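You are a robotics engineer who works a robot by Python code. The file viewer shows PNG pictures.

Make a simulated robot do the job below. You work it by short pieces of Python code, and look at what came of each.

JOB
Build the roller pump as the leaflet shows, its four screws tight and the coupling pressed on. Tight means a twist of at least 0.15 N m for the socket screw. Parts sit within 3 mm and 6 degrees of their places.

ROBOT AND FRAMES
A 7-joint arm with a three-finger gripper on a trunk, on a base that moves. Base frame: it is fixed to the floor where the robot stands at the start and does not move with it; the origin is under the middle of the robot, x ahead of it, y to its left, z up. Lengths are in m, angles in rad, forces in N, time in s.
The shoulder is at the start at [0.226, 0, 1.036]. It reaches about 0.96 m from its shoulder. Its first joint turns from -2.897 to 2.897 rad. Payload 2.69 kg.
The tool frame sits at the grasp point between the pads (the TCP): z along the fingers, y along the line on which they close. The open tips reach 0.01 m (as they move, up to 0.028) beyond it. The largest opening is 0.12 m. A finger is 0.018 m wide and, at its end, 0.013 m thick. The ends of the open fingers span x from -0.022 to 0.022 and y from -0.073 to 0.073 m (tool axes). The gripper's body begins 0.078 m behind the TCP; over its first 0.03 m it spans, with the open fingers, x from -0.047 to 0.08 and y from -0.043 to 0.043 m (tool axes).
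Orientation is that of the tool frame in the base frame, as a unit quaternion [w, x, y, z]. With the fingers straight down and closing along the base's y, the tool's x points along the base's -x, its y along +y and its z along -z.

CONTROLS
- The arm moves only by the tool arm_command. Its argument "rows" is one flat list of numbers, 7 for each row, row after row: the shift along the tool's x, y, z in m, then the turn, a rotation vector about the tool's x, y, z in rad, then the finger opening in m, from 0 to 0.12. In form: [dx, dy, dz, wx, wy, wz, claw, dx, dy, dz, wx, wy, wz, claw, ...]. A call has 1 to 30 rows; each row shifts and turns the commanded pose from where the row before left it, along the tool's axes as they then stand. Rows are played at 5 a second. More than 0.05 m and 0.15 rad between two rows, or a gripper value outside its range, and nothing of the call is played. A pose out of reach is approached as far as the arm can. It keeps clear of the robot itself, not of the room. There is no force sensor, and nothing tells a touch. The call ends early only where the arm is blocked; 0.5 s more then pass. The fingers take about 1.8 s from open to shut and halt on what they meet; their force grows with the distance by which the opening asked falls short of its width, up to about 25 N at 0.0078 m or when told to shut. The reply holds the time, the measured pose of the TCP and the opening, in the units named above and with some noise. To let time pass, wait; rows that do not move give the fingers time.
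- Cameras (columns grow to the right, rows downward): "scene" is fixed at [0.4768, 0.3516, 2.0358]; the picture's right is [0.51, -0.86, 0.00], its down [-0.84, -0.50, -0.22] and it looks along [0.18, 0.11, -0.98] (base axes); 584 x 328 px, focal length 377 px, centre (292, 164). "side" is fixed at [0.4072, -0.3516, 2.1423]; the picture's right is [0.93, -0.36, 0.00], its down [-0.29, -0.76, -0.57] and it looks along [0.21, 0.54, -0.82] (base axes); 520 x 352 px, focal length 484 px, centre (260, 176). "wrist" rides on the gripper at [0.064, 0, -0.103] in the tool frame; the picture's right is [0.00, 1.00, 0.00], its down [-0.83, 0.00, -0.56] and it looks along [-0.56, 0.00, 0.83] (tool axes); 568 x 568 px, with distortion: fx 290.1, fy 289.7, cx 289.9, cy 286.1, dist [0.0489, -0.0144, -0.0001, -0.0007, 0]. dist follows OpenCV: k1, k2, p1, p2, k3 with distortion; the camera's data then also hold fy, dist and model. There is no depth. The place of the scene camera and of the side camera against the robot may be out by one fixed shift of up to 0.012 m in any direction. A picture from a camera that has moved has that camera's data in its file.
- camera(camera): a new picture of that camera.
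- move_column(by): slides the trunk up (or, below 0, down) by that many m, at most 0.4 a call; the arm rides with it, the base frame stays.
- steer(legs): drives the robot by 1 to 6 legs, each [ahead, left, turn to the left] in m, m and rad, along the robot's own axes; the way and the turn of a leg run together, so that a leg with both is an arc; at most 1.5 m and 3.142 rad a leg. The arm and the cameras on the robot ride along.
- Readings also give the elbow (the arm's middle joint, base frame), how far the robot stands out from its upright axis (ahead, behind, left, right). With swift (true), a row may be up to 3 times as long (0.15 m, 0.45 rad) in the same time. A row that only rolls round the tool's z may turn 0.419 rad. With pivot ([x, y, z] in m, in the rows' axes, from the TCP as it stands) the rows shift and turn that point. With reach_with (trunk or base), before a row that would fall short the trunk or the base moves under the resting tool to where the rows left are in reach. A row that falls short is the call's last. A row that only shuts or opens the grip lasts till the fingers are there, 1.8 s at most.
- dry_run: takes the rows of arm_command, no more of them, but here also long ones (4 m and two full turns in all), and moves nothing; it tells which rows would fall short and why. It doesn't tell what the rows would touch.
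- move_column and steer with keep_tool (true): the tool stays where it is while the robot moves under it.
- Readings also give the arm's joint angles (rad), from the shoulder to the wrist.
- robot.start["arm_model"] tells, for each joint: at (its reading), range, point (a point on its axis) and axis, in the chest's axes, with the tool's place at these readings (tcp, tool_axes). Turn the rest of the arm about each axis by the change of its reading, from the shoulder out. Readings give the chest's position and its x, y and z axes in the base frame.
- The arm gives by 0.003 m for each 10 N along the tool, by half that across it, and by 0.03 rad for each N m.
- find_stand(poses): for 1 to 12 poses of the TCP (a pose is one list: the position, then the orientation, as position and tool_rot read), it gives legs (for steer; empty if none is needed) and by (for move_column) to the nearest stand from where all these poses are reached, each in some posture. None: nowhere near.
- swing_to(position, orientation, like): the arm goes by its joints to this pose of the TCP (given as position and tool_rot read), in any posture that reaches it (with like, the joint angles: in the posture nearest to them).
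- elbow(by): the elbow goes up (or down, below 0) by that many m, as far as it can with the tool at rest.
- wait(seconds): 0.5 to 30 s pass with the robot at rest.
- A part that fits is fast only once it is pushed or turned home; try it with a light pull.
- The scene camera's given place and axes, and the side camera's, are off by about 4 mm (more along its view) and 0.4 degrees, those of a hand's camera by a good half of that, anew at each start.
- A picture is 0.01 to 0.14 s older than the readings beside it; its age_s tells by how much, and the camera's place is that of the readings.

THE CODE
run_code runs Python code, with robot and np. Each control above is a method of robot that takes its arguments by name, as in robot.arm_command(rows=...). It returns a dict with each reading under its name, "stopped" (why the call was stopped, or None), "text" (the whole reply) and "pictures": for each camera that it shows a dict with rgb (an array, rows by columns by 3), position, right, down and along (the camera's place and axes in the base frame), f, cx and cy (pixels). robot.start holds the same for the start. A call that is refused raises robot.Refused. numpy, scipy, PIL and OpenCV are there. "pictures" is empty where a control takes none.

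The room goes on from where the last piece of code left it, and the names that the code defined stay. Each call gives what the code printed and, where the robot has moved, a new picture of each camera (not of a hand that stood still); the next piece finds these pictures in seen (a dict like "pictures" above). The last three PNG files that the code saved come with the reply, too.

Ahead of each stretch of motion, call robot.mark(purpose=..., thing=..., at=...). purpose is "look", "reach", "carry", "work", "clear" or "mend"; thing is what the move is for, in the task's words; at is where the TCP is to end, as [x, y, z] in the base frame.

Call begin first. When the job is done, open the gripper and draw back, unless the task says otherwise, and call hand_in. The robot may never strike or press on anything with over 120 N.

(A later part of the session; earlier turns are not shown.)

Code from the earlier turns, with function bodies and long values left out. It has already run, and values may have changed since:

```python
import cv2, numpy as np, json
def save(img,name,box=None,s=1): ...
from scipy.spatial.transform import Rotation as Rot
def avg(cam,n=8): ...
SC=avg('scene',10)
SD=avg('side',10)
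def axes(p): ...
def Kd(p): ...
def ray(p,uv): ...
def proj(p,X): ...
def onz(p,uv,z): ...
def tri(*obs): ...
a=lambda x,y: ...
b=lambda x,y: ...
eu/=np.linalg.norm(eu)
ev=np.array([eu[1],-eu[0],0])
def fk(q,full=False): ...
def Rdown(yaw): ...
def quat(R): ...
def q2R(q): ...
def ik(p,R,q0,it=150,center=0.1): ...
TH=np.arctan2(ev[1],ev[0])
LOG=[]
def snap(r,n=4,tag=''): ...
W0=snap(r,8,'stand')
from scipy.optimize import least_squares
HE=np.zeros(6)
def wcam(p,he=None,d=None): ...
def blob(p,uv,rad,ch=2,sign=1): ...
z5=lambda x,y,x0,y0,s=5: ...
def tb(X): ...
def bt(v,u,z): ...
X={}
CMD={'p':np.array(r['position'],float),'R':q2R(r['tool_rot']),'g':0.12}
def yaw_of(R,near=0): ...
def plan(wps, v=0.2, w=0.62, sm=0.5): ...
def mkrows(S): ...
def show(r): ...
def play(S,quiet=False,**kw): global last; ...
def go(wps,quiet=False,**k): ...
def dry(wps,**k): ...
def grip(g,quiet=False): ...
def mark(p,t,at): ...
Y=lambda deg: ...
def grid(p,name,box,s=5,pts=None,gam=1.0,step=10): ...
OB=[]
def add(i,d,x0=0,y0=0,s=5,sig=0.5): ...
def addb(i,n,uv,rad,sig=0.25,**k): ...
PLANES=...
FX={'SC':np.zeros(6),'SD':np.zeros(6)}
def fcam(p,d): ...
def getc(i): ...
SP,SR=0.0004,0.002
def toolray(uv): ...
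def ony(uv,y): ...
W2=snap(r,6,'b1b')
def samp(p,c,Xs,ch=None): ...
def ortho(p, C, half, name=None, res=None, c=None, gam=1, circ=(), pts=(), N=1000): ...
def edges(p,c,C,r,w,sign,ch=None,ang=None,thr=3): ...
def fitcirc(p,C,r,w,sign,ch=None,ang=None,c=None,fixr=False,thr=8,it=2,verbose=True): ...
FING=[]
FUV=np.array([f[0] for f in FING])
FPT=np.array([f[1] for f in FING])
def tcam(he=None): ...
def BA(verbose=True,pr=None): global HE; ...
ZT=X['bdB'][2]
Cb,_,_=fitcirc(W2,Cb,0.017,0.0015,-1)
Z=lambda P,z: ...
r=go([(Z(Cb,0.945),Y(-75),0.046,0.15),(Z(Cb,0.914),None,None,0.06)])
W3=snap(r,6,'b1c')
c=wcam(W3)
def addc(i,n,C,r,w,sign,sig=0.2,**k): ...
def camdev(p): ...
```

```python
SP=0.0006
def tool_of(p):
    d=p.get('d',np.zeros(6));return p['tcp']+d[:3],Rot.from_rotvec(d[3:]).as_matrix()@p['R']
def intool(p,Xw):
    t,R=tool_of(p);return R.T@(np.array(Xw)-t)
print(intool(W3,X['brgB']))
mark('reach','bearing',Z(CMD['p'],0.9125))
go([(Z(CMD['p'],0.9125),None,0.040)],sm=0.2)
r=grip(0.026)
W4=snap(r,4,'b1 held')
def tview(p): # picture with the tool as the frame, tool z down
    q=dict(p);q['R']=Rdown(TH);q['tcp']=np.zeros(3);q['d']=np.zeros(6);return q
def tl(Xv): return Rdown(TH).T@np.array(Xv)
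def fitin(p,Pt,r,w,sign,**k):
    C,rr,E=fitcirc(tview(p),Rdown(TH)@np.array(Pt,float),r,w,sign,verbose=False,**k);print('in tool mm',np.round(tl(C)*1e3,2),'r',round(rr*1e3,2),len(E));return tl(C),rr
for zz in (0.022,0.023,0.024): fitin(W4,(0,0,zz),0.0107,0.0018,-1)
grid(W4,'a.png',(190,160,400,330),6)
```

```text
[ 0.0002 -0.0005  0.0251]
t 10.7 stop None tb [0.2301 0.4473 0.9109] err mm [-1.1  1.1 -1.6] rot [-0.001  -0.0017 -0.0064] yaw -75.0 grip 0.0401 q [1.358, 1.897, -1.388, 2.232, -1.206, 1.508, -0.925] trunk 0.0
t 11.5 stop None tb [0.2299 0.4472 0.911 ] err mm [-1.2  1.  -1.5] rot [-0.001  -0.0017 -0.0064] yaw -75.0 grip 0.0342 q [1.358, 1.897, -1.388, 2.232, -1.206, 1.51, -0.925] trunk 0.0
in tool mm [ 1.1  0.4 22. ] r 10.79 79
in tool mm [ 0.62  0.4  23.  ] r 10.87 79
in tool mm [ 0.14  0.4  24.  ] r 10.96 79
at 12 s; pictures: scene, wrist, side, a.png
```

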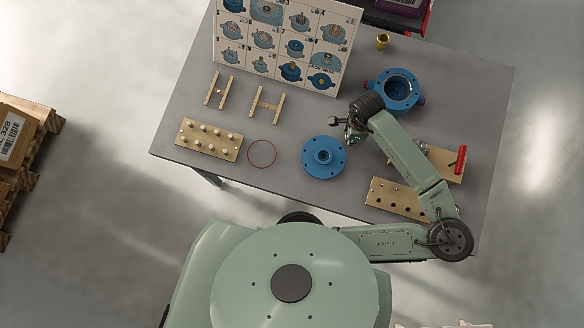

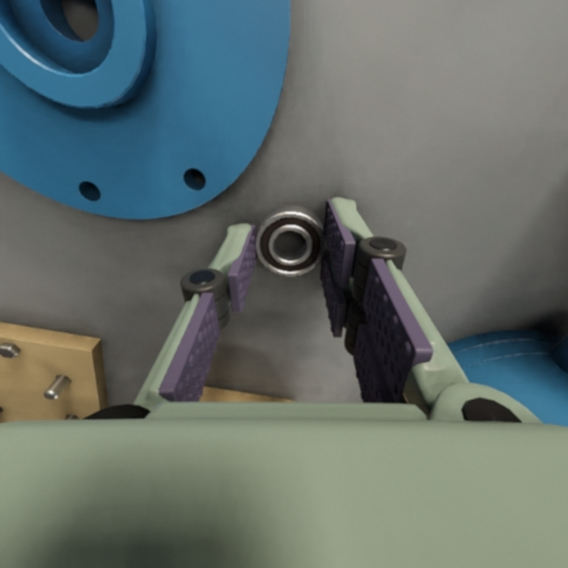

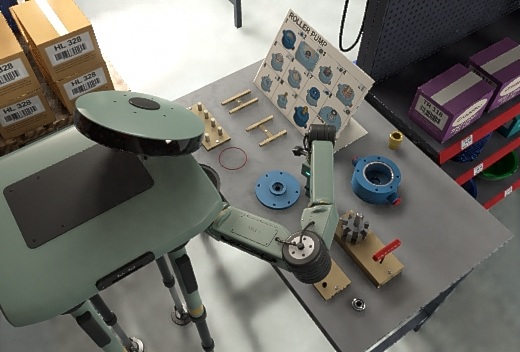

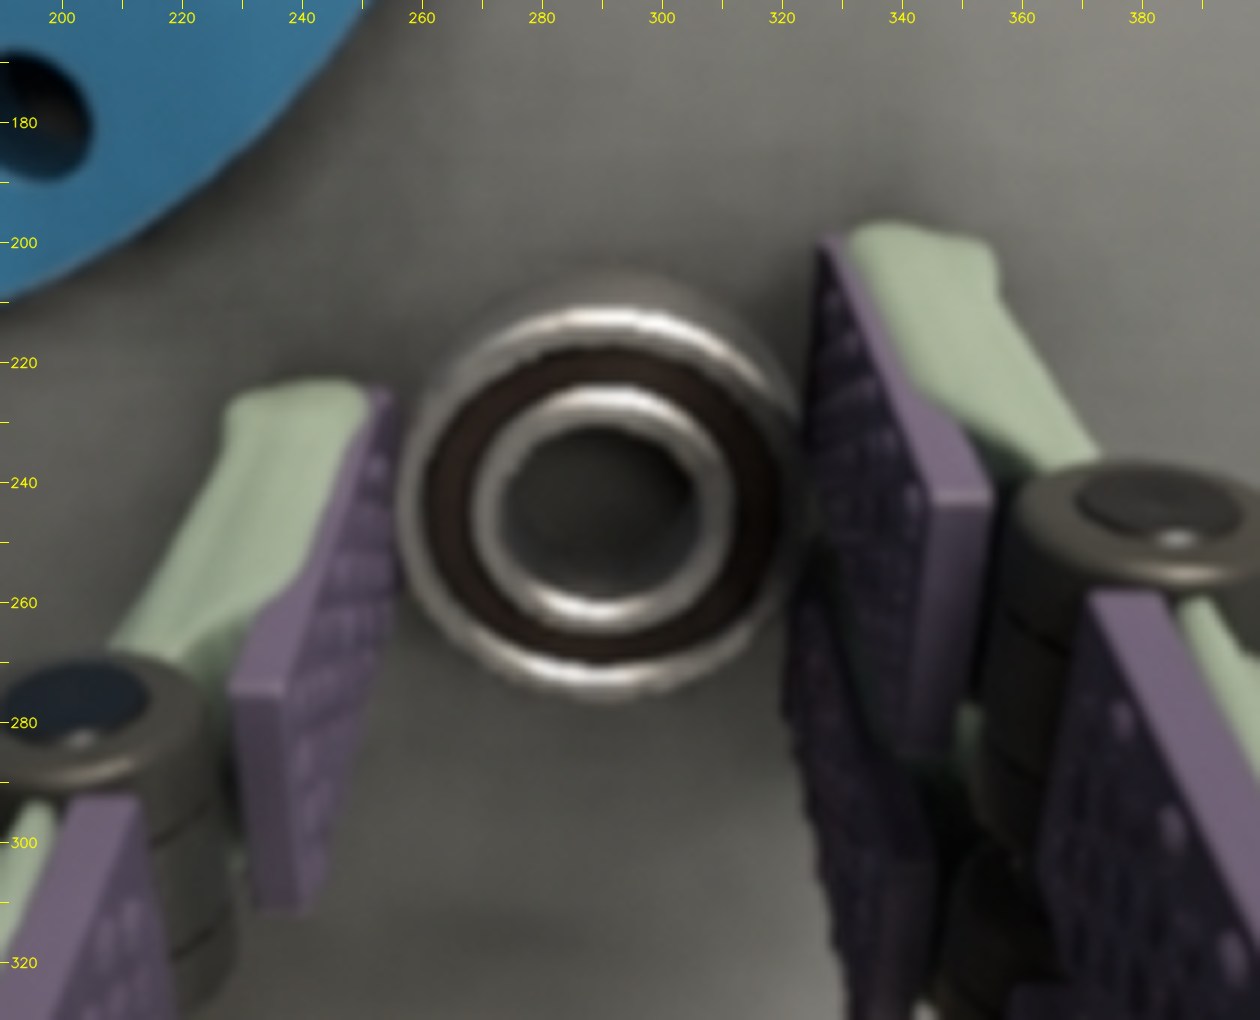

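```python
HC=np.mean([X[n] for n in PLANES['hz']],0)
p0_=CMD['p'].copy()
mark('carry','bearing',Z(HC,0.995))
r=go([(Z(p0_,0.96),None,None,0.15),(Z(p0_+0.3*(HC-p0_),1.0),Y(-80),None),(Z(HC,0.995),Y(-90),None)])
W5=snap(r,8,'b1 hover')
fitin(W5,(0,0,0.023),0.0107,0.0018,-1)
c=wcam(W5)
grid(W5,'a.png',(130,90,450,400),4,[[proj(c,X[n]) for n in X]],gam=0.7)
ortho(W5,HC,0.075,'b.png',gam=0.7)
```

```text
t 13.9 stop None tb [0.4026 0.3564 0.9949] err mm [-1.1  0.4 -0.1] rot [ 0.0003 -0.0028 -0.0033] yaw -90.0 grip 0.0342 q [1.056, 1.909, -1.44, 1.452, -1.248, 1.73, -1.119] trunk 0.0
in tool mm [ 0.65  0.33 23.  ] r 10.85 77
at 14 s; pictures: scene, wrist, side, a.png, b.png
```

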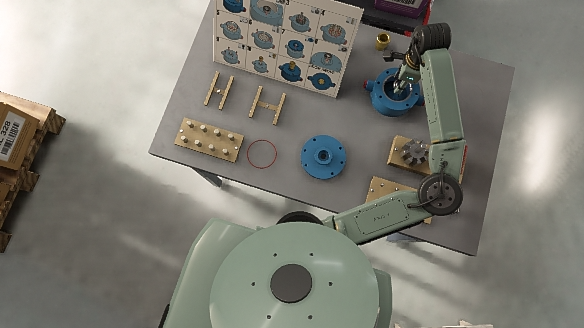

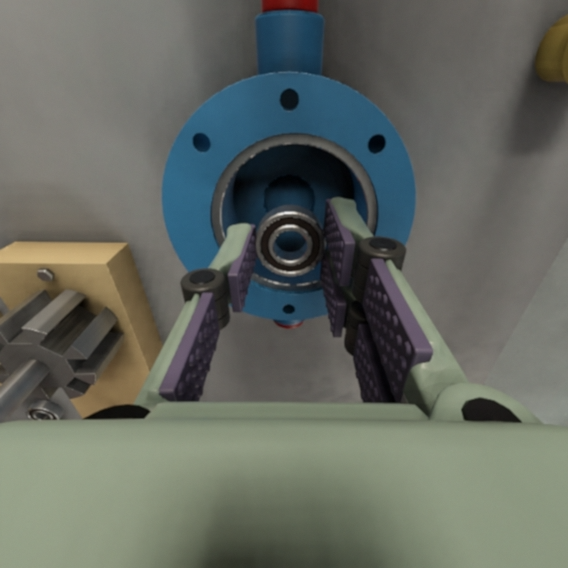

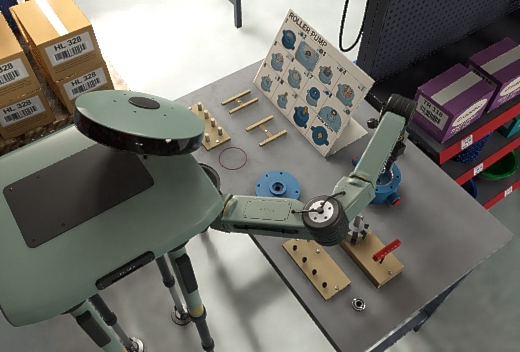

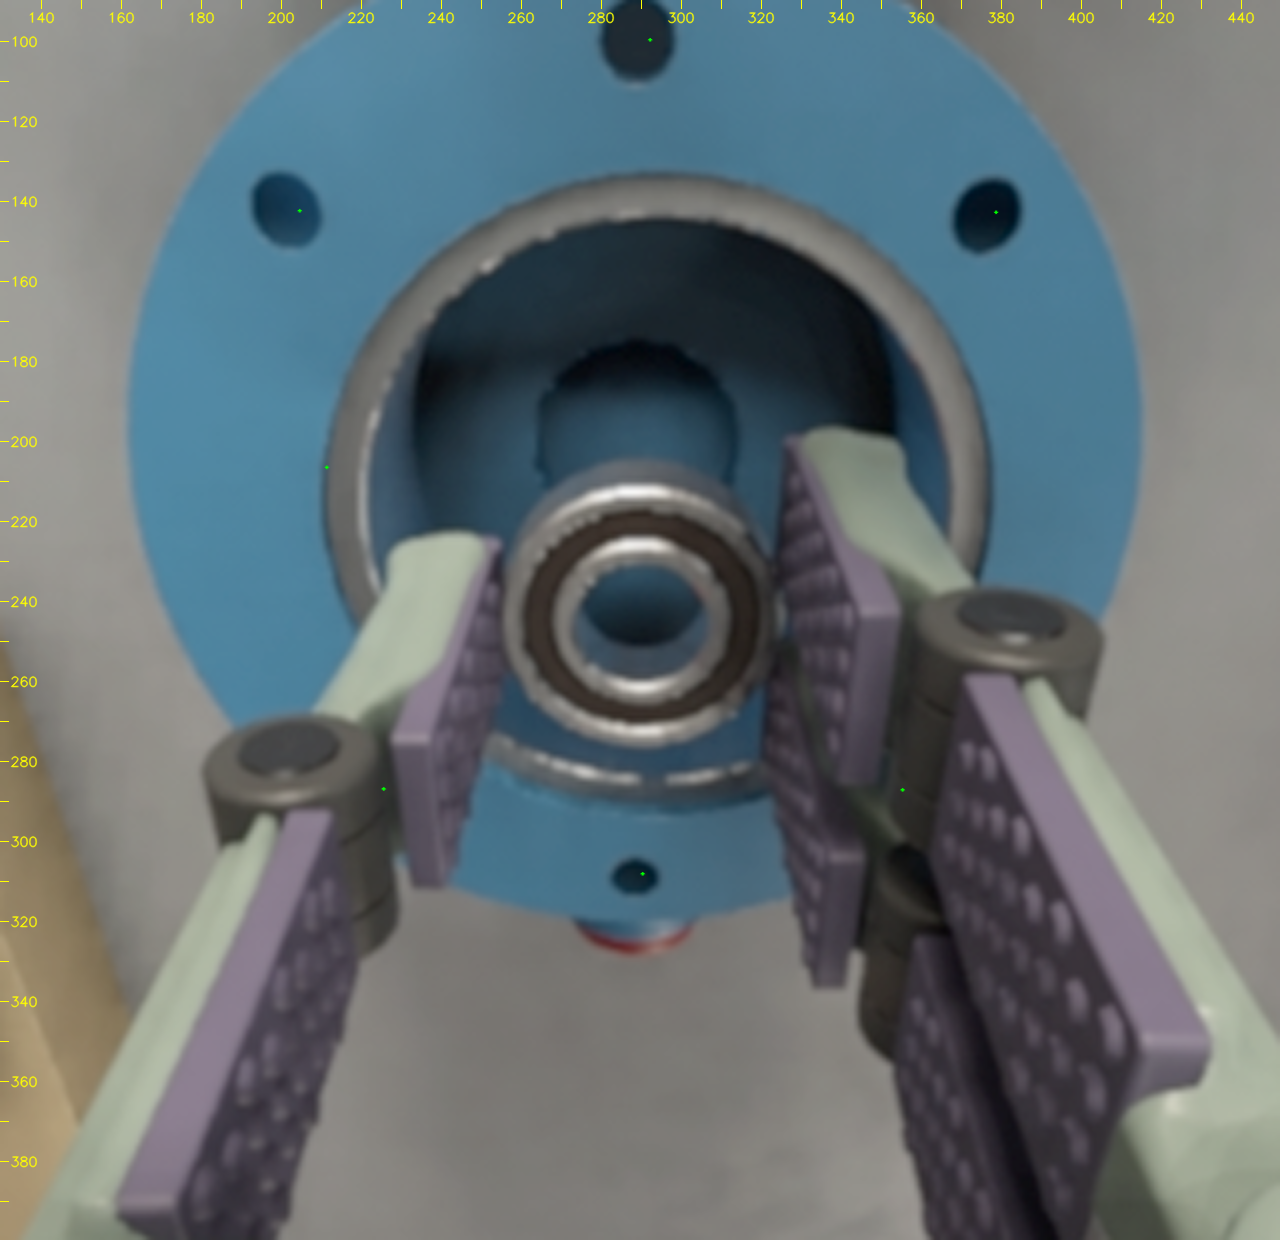

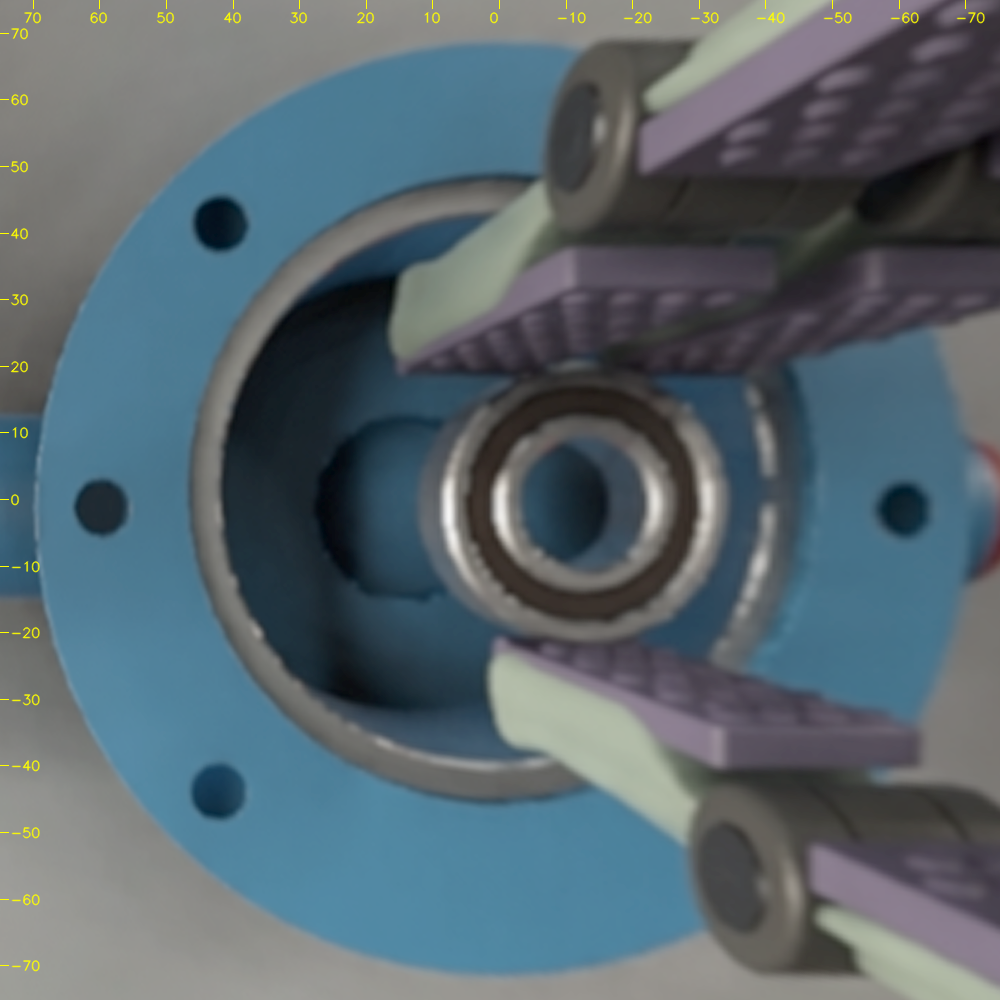

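```python
for n in ['hpL','hnL','hfL','hpR']: addc(5,n,X[n]-0.001*ev,0.004,0.002,1,ch=2)
for n in PLANES['hz']: addc(0,n,X[n],0.004,0.003,1,ch=2,sig=0.25)
addc(1,'hnR',X['hnR'],0.004,0.003,1,ch=2,sig=0.25);addc(1,'hpR',X['hpR'],0.004,0.003,1,ch=2,sig=0.25)
add(5,{'bolt2':(44.5,275),'bkFT':(108,264),'bkFB':(126.5,241.5)},s=1,sig=1.5)
BA(pr=PLANES['hz']+['bdB','bkFT'])
HC=np.mean([X[n] for n in PLANES['hz']],0);print('HC',tb(HC))
fitcirc(W5,HC,0.07,0.002,0,ch=(-1,0,1),ang=np.arange(0,180,2))
for zf in (0.900,0.902,0.904):
    print(zf);fitcirc(W5,Z(HC,zf),0.017,0.002,1,ch=2,ang=np.arange(0,180,4),thr=2)
    fitcirc(W0,Z(HC,zf),0.017,0.004,1,ch=2,ang=np.arange(-50,50,4),thr=2,fixr=True)
    fitcirc(W5,Z(HC+0.003*ev,zf),0.041,0.002,1,ch=2,ang=np.r_[np.arange(-5,25,2),np.arange(165,195,2)],thr=2)
fitcirc(W5,HC+0.003*ev,0.0465,0.0015,1,ch=2,ang=np.arange(0,180,2))
fitcirc(W5,HC+0.003*ev,0.041,0.0015,1,ch=0,ang=np.arange(0,180,2))
ortho(W5,Z(HC,0.902),0.035,'a.png',gam=0.5,circ=[(HC,0.0175)])
def onx(uv,x):
    o,v=toolray(uv);return o+v*(x-o[0])/v[0]
for uv in [(203,772),(385,770),(290,715),(295,815)]: print('knuckle single',onx(z5(*uv,130,90,4),0.011))
for uv in [(917,635),(1104,638),(1010,588),(1015,675)]: print('knuckle double',onx(z5(*uv,130,90,4),0.024))
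for uv in [(390,550),(315,705)]: print('back single',onx(z5(*uv,130,90,4),0.008))
for uv in [(902,440),(975,585)]: print('back double',onx(z5(*uv,130,90,4),0.021))
```

```text
circle [0.4024 0.4156 0.9434] r mm 4.13 n 90 in 90 mad 0.06
circle [0.3597 0.398  0.9434] r mm 4.14 n 90 in 90 mad 0.032
circle [0.4449 0.3978 0.9434] r mm 4.08 n 90 in 90 mad 0.045
circle [0.402  0.2952 0.9434] r mm 3.91 n 90 in 90 mad 0.064
circle [0.361  0.3134 0.9434] r mm 3.27 n 90 in 90 mad 0.051
circle [0.3615 0.398  0.9434] r mm 3.18 n 90 in 90 mad 0.034
circle [0.4031 0.2957 0.9434] r mm 3.37 n 90 in 72 mad 0.159
circle [0.4037 0.4157 0.9434] r mm 3.21 n 90 in 90 mad 0.058
circle [0.4456 0.3134 0.9434] r mm 3.15 n 90 in 85 mad 0.042
circle [0.4458 0.398  0.9434] r mm 3.19 n 90 in 77 mad 0.119
circle [0.3609 0.3132 0.9434] r mm 3.53 n 90 in 86 mad 0.055
circle [0.4031 0.2959 0.9434] r mm 3.43 n 90 in 88 mad 0.054
HE mm/mrad [-0.94  0.24 -3.24  2.3   0.41 -5.8 ] +- [0.33 0.37 0.32 2.1  2.22 2.  ] finger rms 0.42
0 rms 0.18 max bdT 0.62 [-0.4  0.1 -0.2  0.6  1.5 -2.2]
1 rms 0.22 max bolt2 0.89 [-1.4 -0.1  0.  -0.3  0.3  0.8]
2 rms 0.28 max bolt2 0.57 [ 0.4  0.3 -0.2  0.2 -0.1  1.5]
3 rms 0.26 max bolt1 0.53 [ 1.  -0.1  0.5 -0.8  0.3  0.1]
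5 rms 0.64 max bkFT 1.37 [ 0.2 -0.1 -0.  -0.2  0.   0.3]
SC rms 0.08 max cpL 0.24 [  1.7  -7.5 -13.5  -5.1   3.1   1.1]
SD rms 0.11 max hfL 0.26 [ 2.3 -3.  -0.8 -2.9 -0.6 -2.8]
hnR [0.3599 0.3136 0.9449] [0.6 0.5 0.8]
hnL [0.3603 0.3981 0.9449] [0.5 0.4 0.8]
hpR [0.4021 0.2961 0.9449] [0.6 0.6 0.8]
hpL [0.4025 0.4154 0.9449] [0.6 0.5 0.8]
hfR [0.4445 0.3136 0.9449] [0.8 0.6 0.8]
hfL [0.4447 0.3978 0.9449] [0.7 0.5 0.8]
bdB [0.1305 0.3459 0.8798] [0.5 0.6 1.2]
bkFT [0.2704 0.3135 0.9125] [0.7 0.6 1.3]
HC [0.4023 0.3558 0.9449]
circle [0.4023 0.3559 0.9449] r mm 69.37 n 90 in 84 mad 0.054
0.9
circle [0.4024 0.3557 0.9   ] r mm 17.68 n 45 in 35 mad 0.124
circle [0.4018 0.3566 0.9   ] r mm 17.0 n 25 in 16 mad 0.206
circle [0.4054 0.3543 0.9   ] r mm 42.1 n 30 in 27 mad 0.075
0.902
circle [0.4024 0.3563 0.902 ] r mm 17.5 n 45 in 35 mad 0.118
circle [0.4    0.3571 0.902 ] r mm 17.0 n 25 in 15 mad 0.207
circle [0.4053 0.3555 0.902 ] r mm 41.56 n 30 in 26 mad 0.079
0.904
circle [0.4024 0.357  0.904 ] r mm 17.32 n 45 in 36 mad 0.117
circle [0.398  0.3575 0.904 ] r mm 17.0 n 25 in 15 mad 0.266
circle [0.4054 0.3555 0.904 ] r mm 41.29 n 30 in 27 mad 0.072
circle [0.4054 0.3556 0.9449] r mm 46.99 n 90 in 90 mad 0.054
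circle [0.4055 0.357  0.9449] r mm 40.86 n 90 in 80 mad 0.109
knuckle single [ 0.011  -0.0352 -0.0268]
knuckle single [ 0.011  -0.0206 -0.0263]
knuckle single [ 0.011  -0.0306 -0.0175]
knuckle single [ 0.011  -0.0263 -0.0328]
knuckle double [ 0.024   0.021  -0.0272]
knuckle double [ 0.024   0.0348 -0.0276]
knuckle double [ 0.024   0.0302 -0.0187]
knuckle double [ 0.024   0.0267 -0.0335]
back single [ 0.008  -0.0302  0.0273]
back single [ 0.008  -0.0305 -0.0105]
back double [0.021  0.0307 0.0298]
back double [ 0.021   0.0296 -0.0113]
at 14 s; pictures: a.png
```

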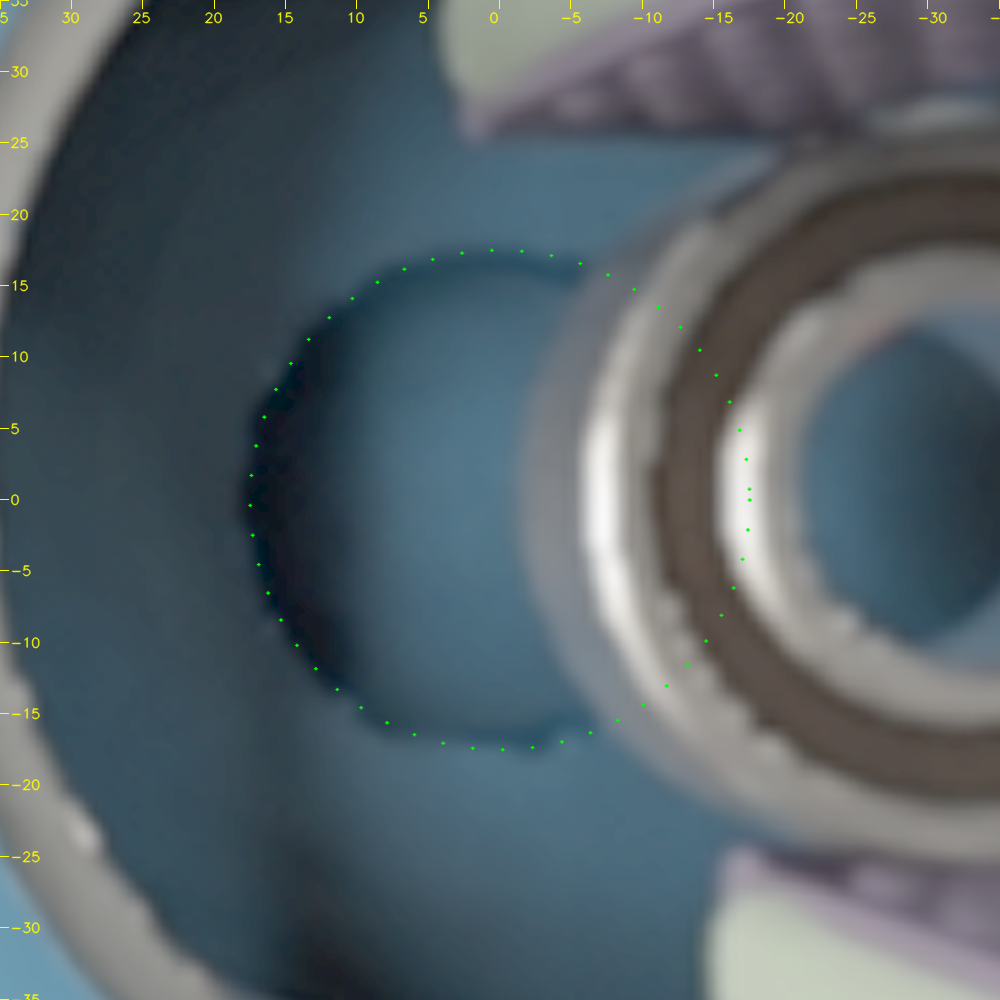

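```python
# housing model, scaled to the nominal 60 mm bolt circle about the camera of view 5
c5=wcam(W5);k_=0.0599/0.05965
HC=c5['position']+(HC-c5['position'])*k_
hang=np.mean([np.arctan2((X[n]-HC)@eu,(X[n]-HC)@ev)-np.radians(a_) for n,a_ in zip(PLANES['hz'],(-135,135,-90,90,-45,45))]);print('HC',tb(HC),'ang',np.degrees(hang))
def dirv(deg): a_=np.radians(deg)+hang;return np.cos(a_)*ev+np.sin(a_)*eu
HH={n:HC+0.0599*dirv(a_) for n,a_ in zip(PLANES['hz'],(-135,135,-90,90,-45,45))}
def finger_mask(p,extra=None):
    # pixels covered by the fingers and the body, from the gripper's known shape
    m=np.zeros((568,568),np.uint8);c=tcam();g=p['grip']/2
    zt=tipz(p['grip'])
    for sgn,hx in((-1,0.0115),(1,0.0245)):
        for box in ([(g-0.001,zt+0.002),(g+0.015,zt+0.002),(g+0.02,zt-0.05),(g-0.001,zt-0.06)],[(g,zt-0.045),(g+0.021,zt-0.045),(0.046,-0.08),(0.016,-0.08)]):
            pts=np.array([(x,sgn*y,z) for x in(-hx,hx) for y,z in box]);uv=proj(c,pts)
            cv2.fillConvexPoly(m,cv2.convexHull(uv.astype(np.int32)),1)
    m[398:]=1
    if extra is not None:
        for pts in extra: cv2.fillConvexPoly(m,cv2.convexHull(proj(c,np.array(pts)).astype(np.int32)),1)
    return cv2.dilate(m,np.ones((5,5),np.uint8))
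def tipz(g):
    s=np.clip((g/2-0.02)/0.055,-1,1);return 0.028-0.055*(1-np.sqrt(1-s*s))
def cyl(x,y,r,z0,z1): return [(x+r*np.cos(t),y+r*np.sin(t),z) for t in np.arange(0,6.28,0.3) for z in(z0,z1)]
def locate(p,circles,extra=None,verbose=True,sr=0.003,name=None):
    # pose of the tool against known circles: (centre, r, half window, sign, channel)
    m=finger_mask(p,extra);d=p.get('d',np.zeros(6)).copy()
    for it,wk in enumerate((1.0,0.7,0.5)):
        c=wcam(p,d=d);UV=[];ID=[]
        for j,cc in enumerate(circles):
            C,r,w,sg,ch=cc[:5]
            E=edges(p,c,C,r,w*wk,sg,ch,np.arange(0,360,10. if r<0.01 else 2.) if len(cc)<6 else cc[5],6)
            if len(E)==0: continue
            uv=proj(c,E);ok=(uv>3).all(1)&(uv<564).all(1);uv=uv[ok];uv=uv[m[uv[:,1].astype(int),uv[:,0].astype(int)]==0]
            UV.append(uv);ID+=[j]*len(uv)
        UV=np.concatenate(UV);ID=np.array(ID);Cs=np.array([cc[0] for cc in circles])[ID];Rs=np.array([cc[1] for cc in circles])[ID]
        def f(x,raw=False):
            o,v=ray(wcam(p,d=x[:6]),UV);Pp=o+v*((Cs[:,2]-o[2])/v[:,2])[:,None]
            e=np.hypot(*(Pp-Cs)[:,:2].T)-Rs-x[6:][ID]
            return e if raw else np.r_[e/0.00015,x[:3]/0.002,x[3:6]/sr*2,x[6:]/np.array([0.0003 if cc[1]<0.01 else 0.00003 for cc in circles])]
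        s=least_squares(f,np.r_[d,np.zeros(len(circles))],loss='cauchy' ,f_scale=1.5,x_scale=1e-3);d=s.x[:6]
    e=f(s.x,True);p['d']=d
    if verbose: print('locate d mm/mrad',np.round(d*1e3,2),'n',len(e),'in',int((np.abs(e)<3e-4).sum()),'mad',round(float(np.median(np.abs(e)))*1e3,3),'dr',np.round(s.x[6:]*1e3,2))
    if name: grid(p,name,(0,0,568,410),2,[UV[np.abs(e)<3e-4],UV[np.abs(e)>=3e-4]],step=20)
    return d
BC=HC+0.00305*dirv(0)
def hcirc(holes=None,groove=True):
    L=[(HH[n],0.00412,0.0025,1,2) for n in (HH if holes is None else holes)]+[(HC,0.0697,0.0025,0,(-1,0,1))]
    if groove: L.append((BC,0.0472,0.002,1,2,np.arange(0,360,2.)))
    return L
EXB=[cyl(0.0006,0.0003,0.019,0.022,0.035)]
locate(W5,hcirc(),EXB,name='a.png')
BH=np.array([0.00065,0.00035,0.023])
def aim(Xw,Pt,yaw,z=None):
    # TCP place that puts tool point Pt over Xw
    p=np.array(Xw)-Rdown(yaw)@np.array(Pt)
    if z is not None: p[2]=z
    return p
def bias(p): # actual (by vision) minus commanded
    return tool_of(p)[0]-CMD['p']
print('bias',bias(W5))
tg=aim(HC,BH,Y(-90),0.938)-Z(bias(W5),0)
mark('carry','bearing',tg)
r=go([(tg,None,None,0.06)])
W6=snap(r,8,'b1 low')
locate(W6,hcirc(),EXB,name='b.png')
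fitin(W6,(0,0,0.023),0.0107,0.0018,-1)
print('seat in tool',intool(W6,Z(HC,0.901))*1e3,'bias',bias(W6))
grid(W6,'c.png',(220,170,360,300),8,[proj(wcam(W6),Z(HC,0.9005)+0.0176*np.array([dirv(t) for t in range(0,360,10)]))],gam=0.6)
```

```text
HC [0.4023 0.3555 0.9443] ang -0.15840653144150751
locate d mm/mrad [ 0.18 -0.05 -0.01 -0.8   0.16  0.83] n 374 in 352 mad 0.067 dr [-0.   -0.   -0.22 -0.02 -0.   -0.07  0.01 -0.17]
bias [-0.0009  0.0004 -0.0001]
t 16.0 stop None tb [0.4032 0.3533 0.9363] err mm [ 0.6 -0.9 -1.7] rot [ 0.0006 -0.0056 -0.0033] yaw -90.0 grip 0.0342 q [1.08, 1.836, -1.497, 1.529, -1.309, 1.649, -1.093] trunk 0.0
locate d mm/mrad [-1.69  0.58  1.   -0.67  3.3   1.38] n 365 in 351 mad 0.052 dr [ 0.    0.05 -0.14  0.09  0.    0.04 -0.   -0.19]
in tool mm [ 0.44  0.43 23.  ] r 10.84 76
seat in tool [ 1.2781  0.5984 36.3052] bias [-0.0011 -0.0003 -0.0007]
at 16 s; pictures: scene, wrist, side, a.png, b.png, c.png
```

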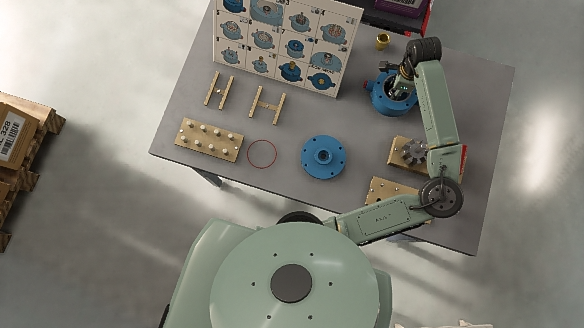

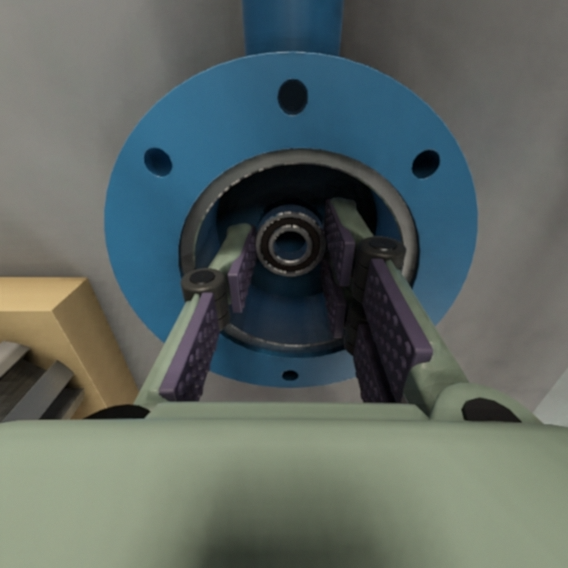

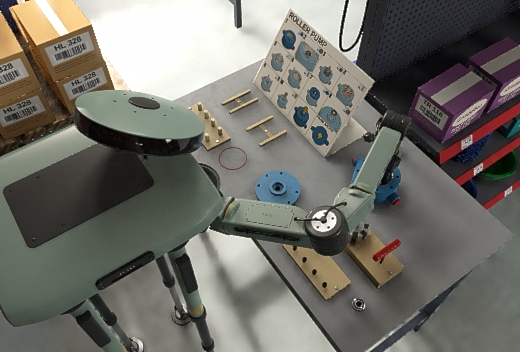

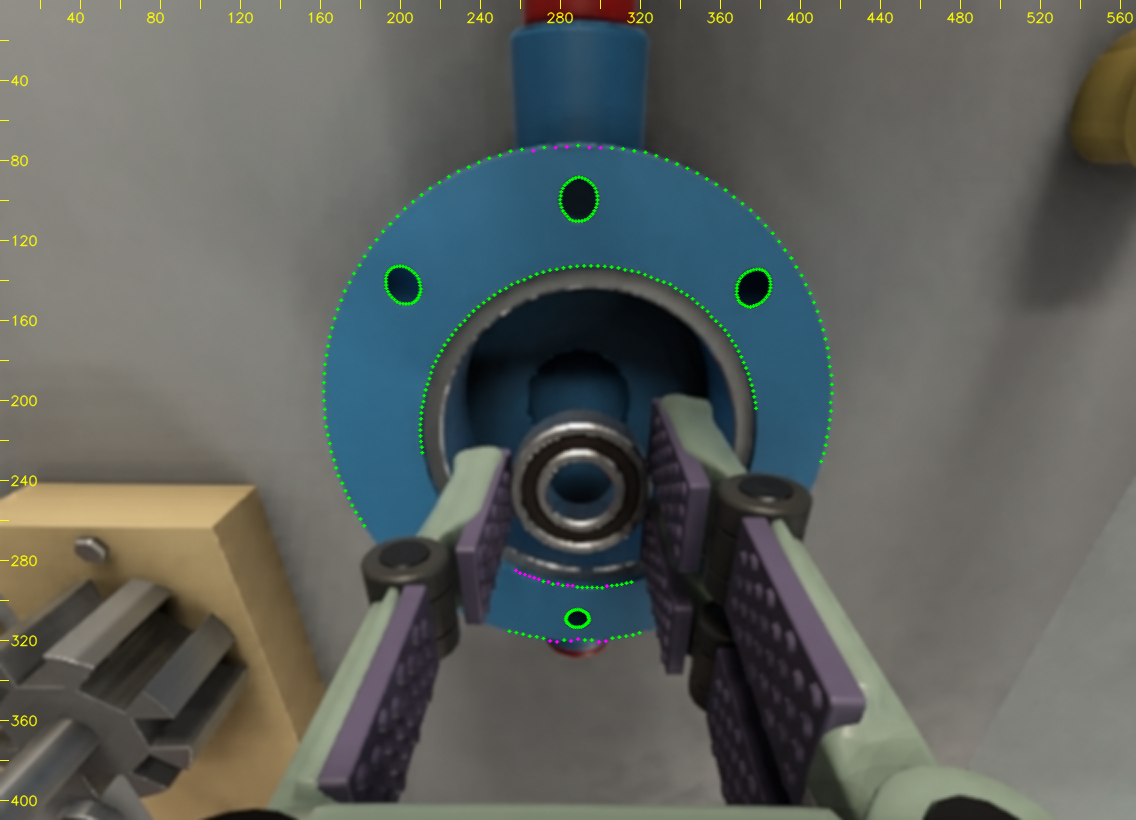

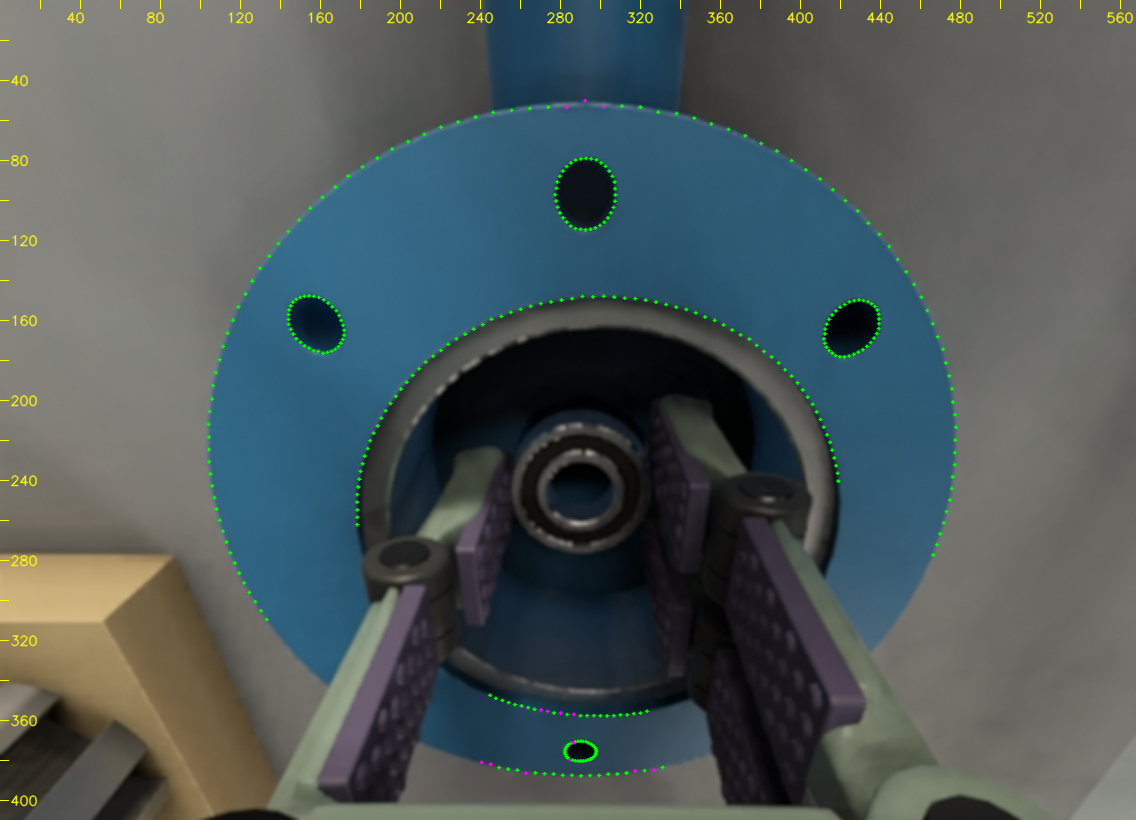

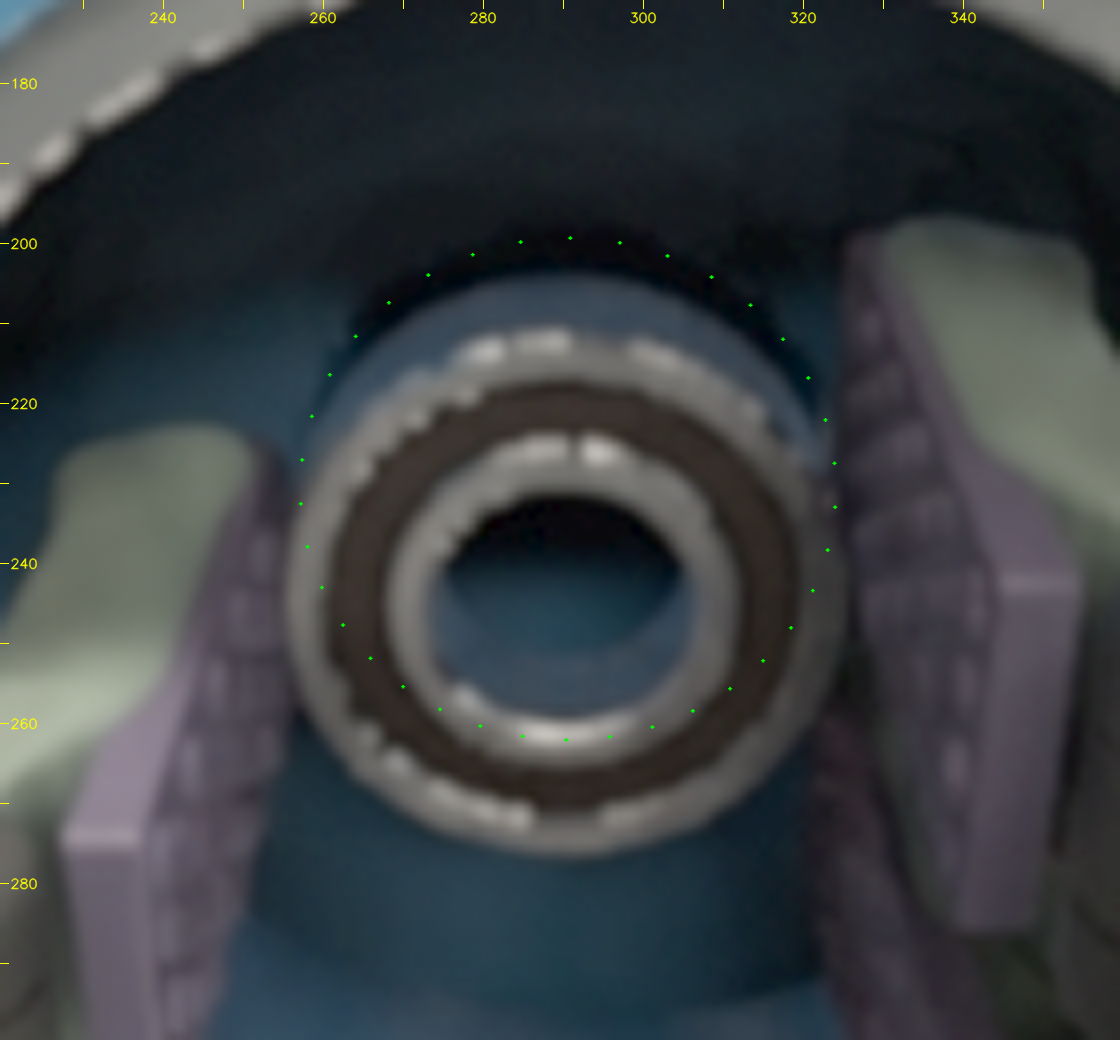

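```python
def err_to(p,Xw,Pt):
    t,R=tool_of(p);return np.array(Xw)-(t+R@np.array(Pt))
e=err_to(W6,Z(HC,0.9005),(0.00055,0.0004,0.0335));print(e*1e3)
p1=CMD['p']+Z(e,-0.001)
tg=Z(p1,CMD['p'][2]-0.0082)
mark('carry','bearing',tg)
r=go([(p1,None,None,0.01),(tg,None,None,0.012)],sm=0.2)
W7=snap(r,8,'b1 in')
locate(W7,hcirc(),EXB)
fitin(W7,(0,0,0.023),0.0107,0.0018,-1)
print('seat in tool',intool(W7,Z(HC,0.9005))*1e3,'bias',bias(W7))
grid(W7,'c.png',(220,170,360,300),8,[proj(wcam(W7),Z(HC,0.9005)+0.0176*np.array([dirv(t) for t in range(0,360,10)]))],gam=0.6)
```

```text
[ 0.0362  0.754  -3.3052]
t 17.1 stop None tb [0.4029 0.3549 0.9286] err mm [-0.  -0.1 -1.2] rot [ 0.0019 -0.0041 -0.0005] yaw -90.0 grip 0.0342 q [1.082, 1.827, -1.506, 1.541, -1.318, 1.637, -1.087] trunk 0.0
locate d mm/mrad [-1.49  0.03  1.52 -0.35 -0.44 -1.23] n 340 in 334 mad 0.045 dr [ 0.    0.06 -0.16  0.1  -0.    0.04  0.   -0.22]
in tool mm [ 0.51  0.42 23.  ] r 10.85 72
seat in tool [ 0.2325  0.7198 29.6215] bias [-0.0015 -0.0001  0.0003]
at 17 s; pictures: scene, wrist, side, c.png
```

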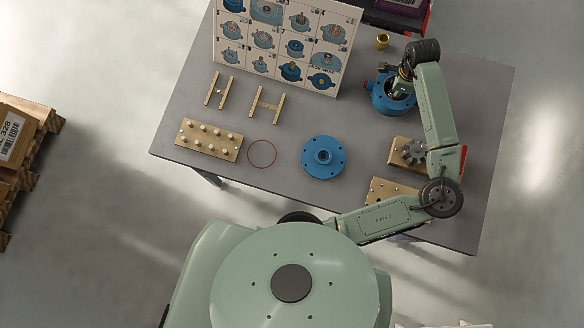

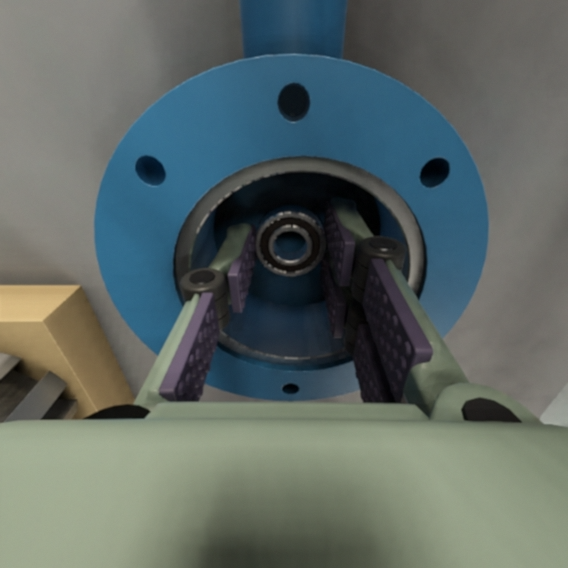

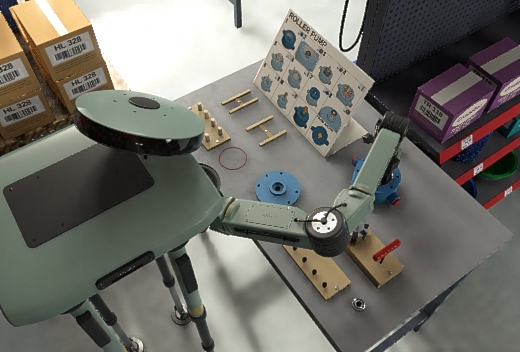

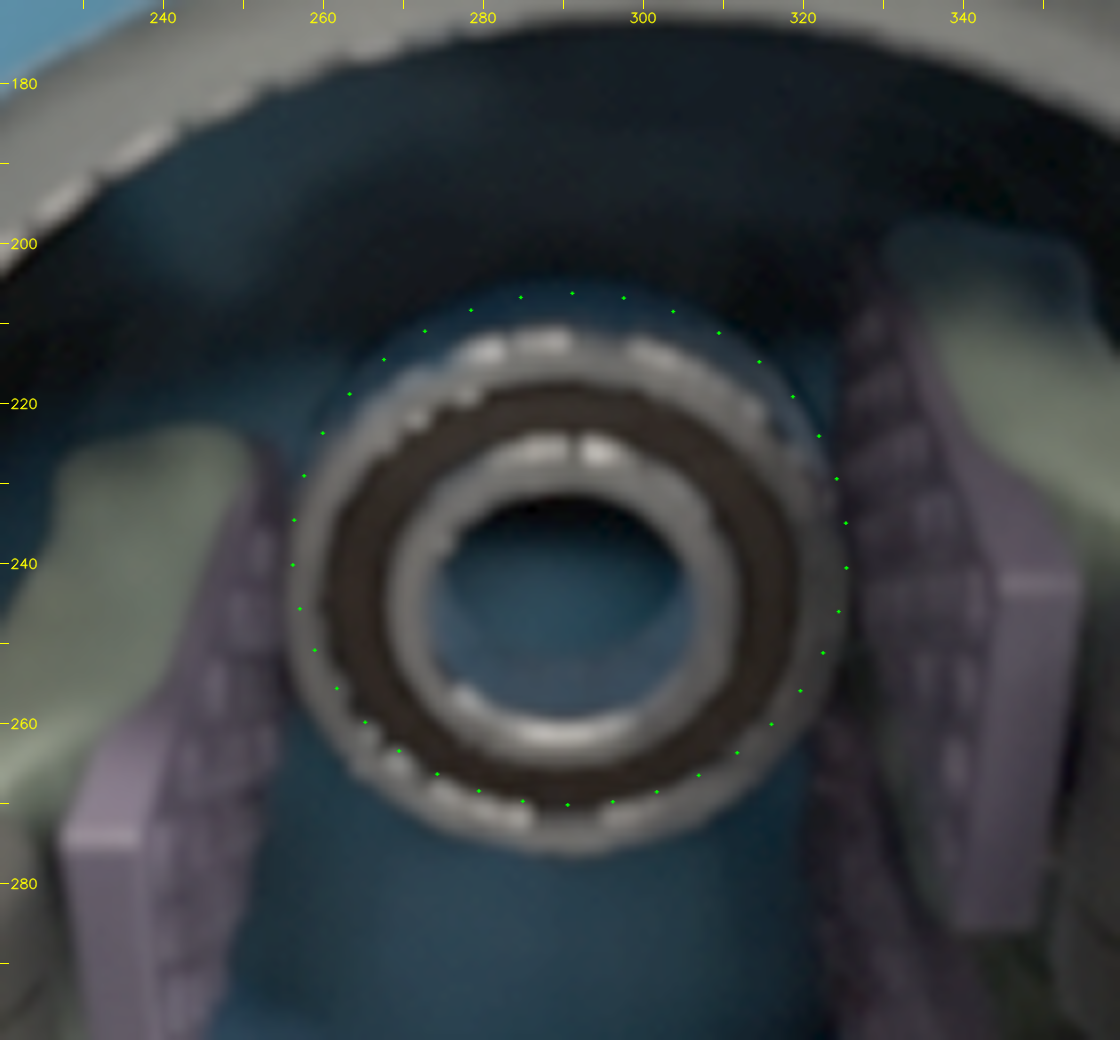

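```python
ZF=HC[2]-0.045
tg=CMD['p']+[0,0,-0.0022]
mark('carry','bearing',tg)
r=go([(tg,None,None,0.012)],sm=0.2)
W8=snap(r,6,'b1 in2')
locate(W8,hcirc(),EXB)
fitin(W8,(0,0,0.023),0.0107,0.0018,-1)
print('seat in tool',intool(W8,Z(HC,ZF))*1e3,'bias',bias(W8))
grid(W8,'b.png',(220,170,360,300),8,[proj(wcam(W8),Z(HC,ZF)+0.0176*np.array([dirv(t) for t in range(0,360,10)]))],gam=0.6)
```

```text
t 17.6 stop None tb [0.4029 0.3549 0.9285] err mm [-0.  -0.1  0.9] rot [ 0.0003 -0.0028 -0.0005] yaw -90.0 grip 0.0342 q [1.079, 1.827, -1.506, 1.538, -1.318, 1.639, -1.087] trunk 0.0
locate d mm/mrad [-1.41  0.07  1.49 -0.25  0.77 -1.46] n 343 in 332 mad 0.049 dr [-0.    0.05 -0.17  0.09  0.    0.04  0.01 -0.22]
in tool mm [ 0.61  0.35 23.  ] r 10.78 72
seat in tool [ 0.2311  0.7067 30.7375] bias [-0.0015 -0.0001  0.0024]
at 18 s; pictures: scene, wrist, side, b.png
```

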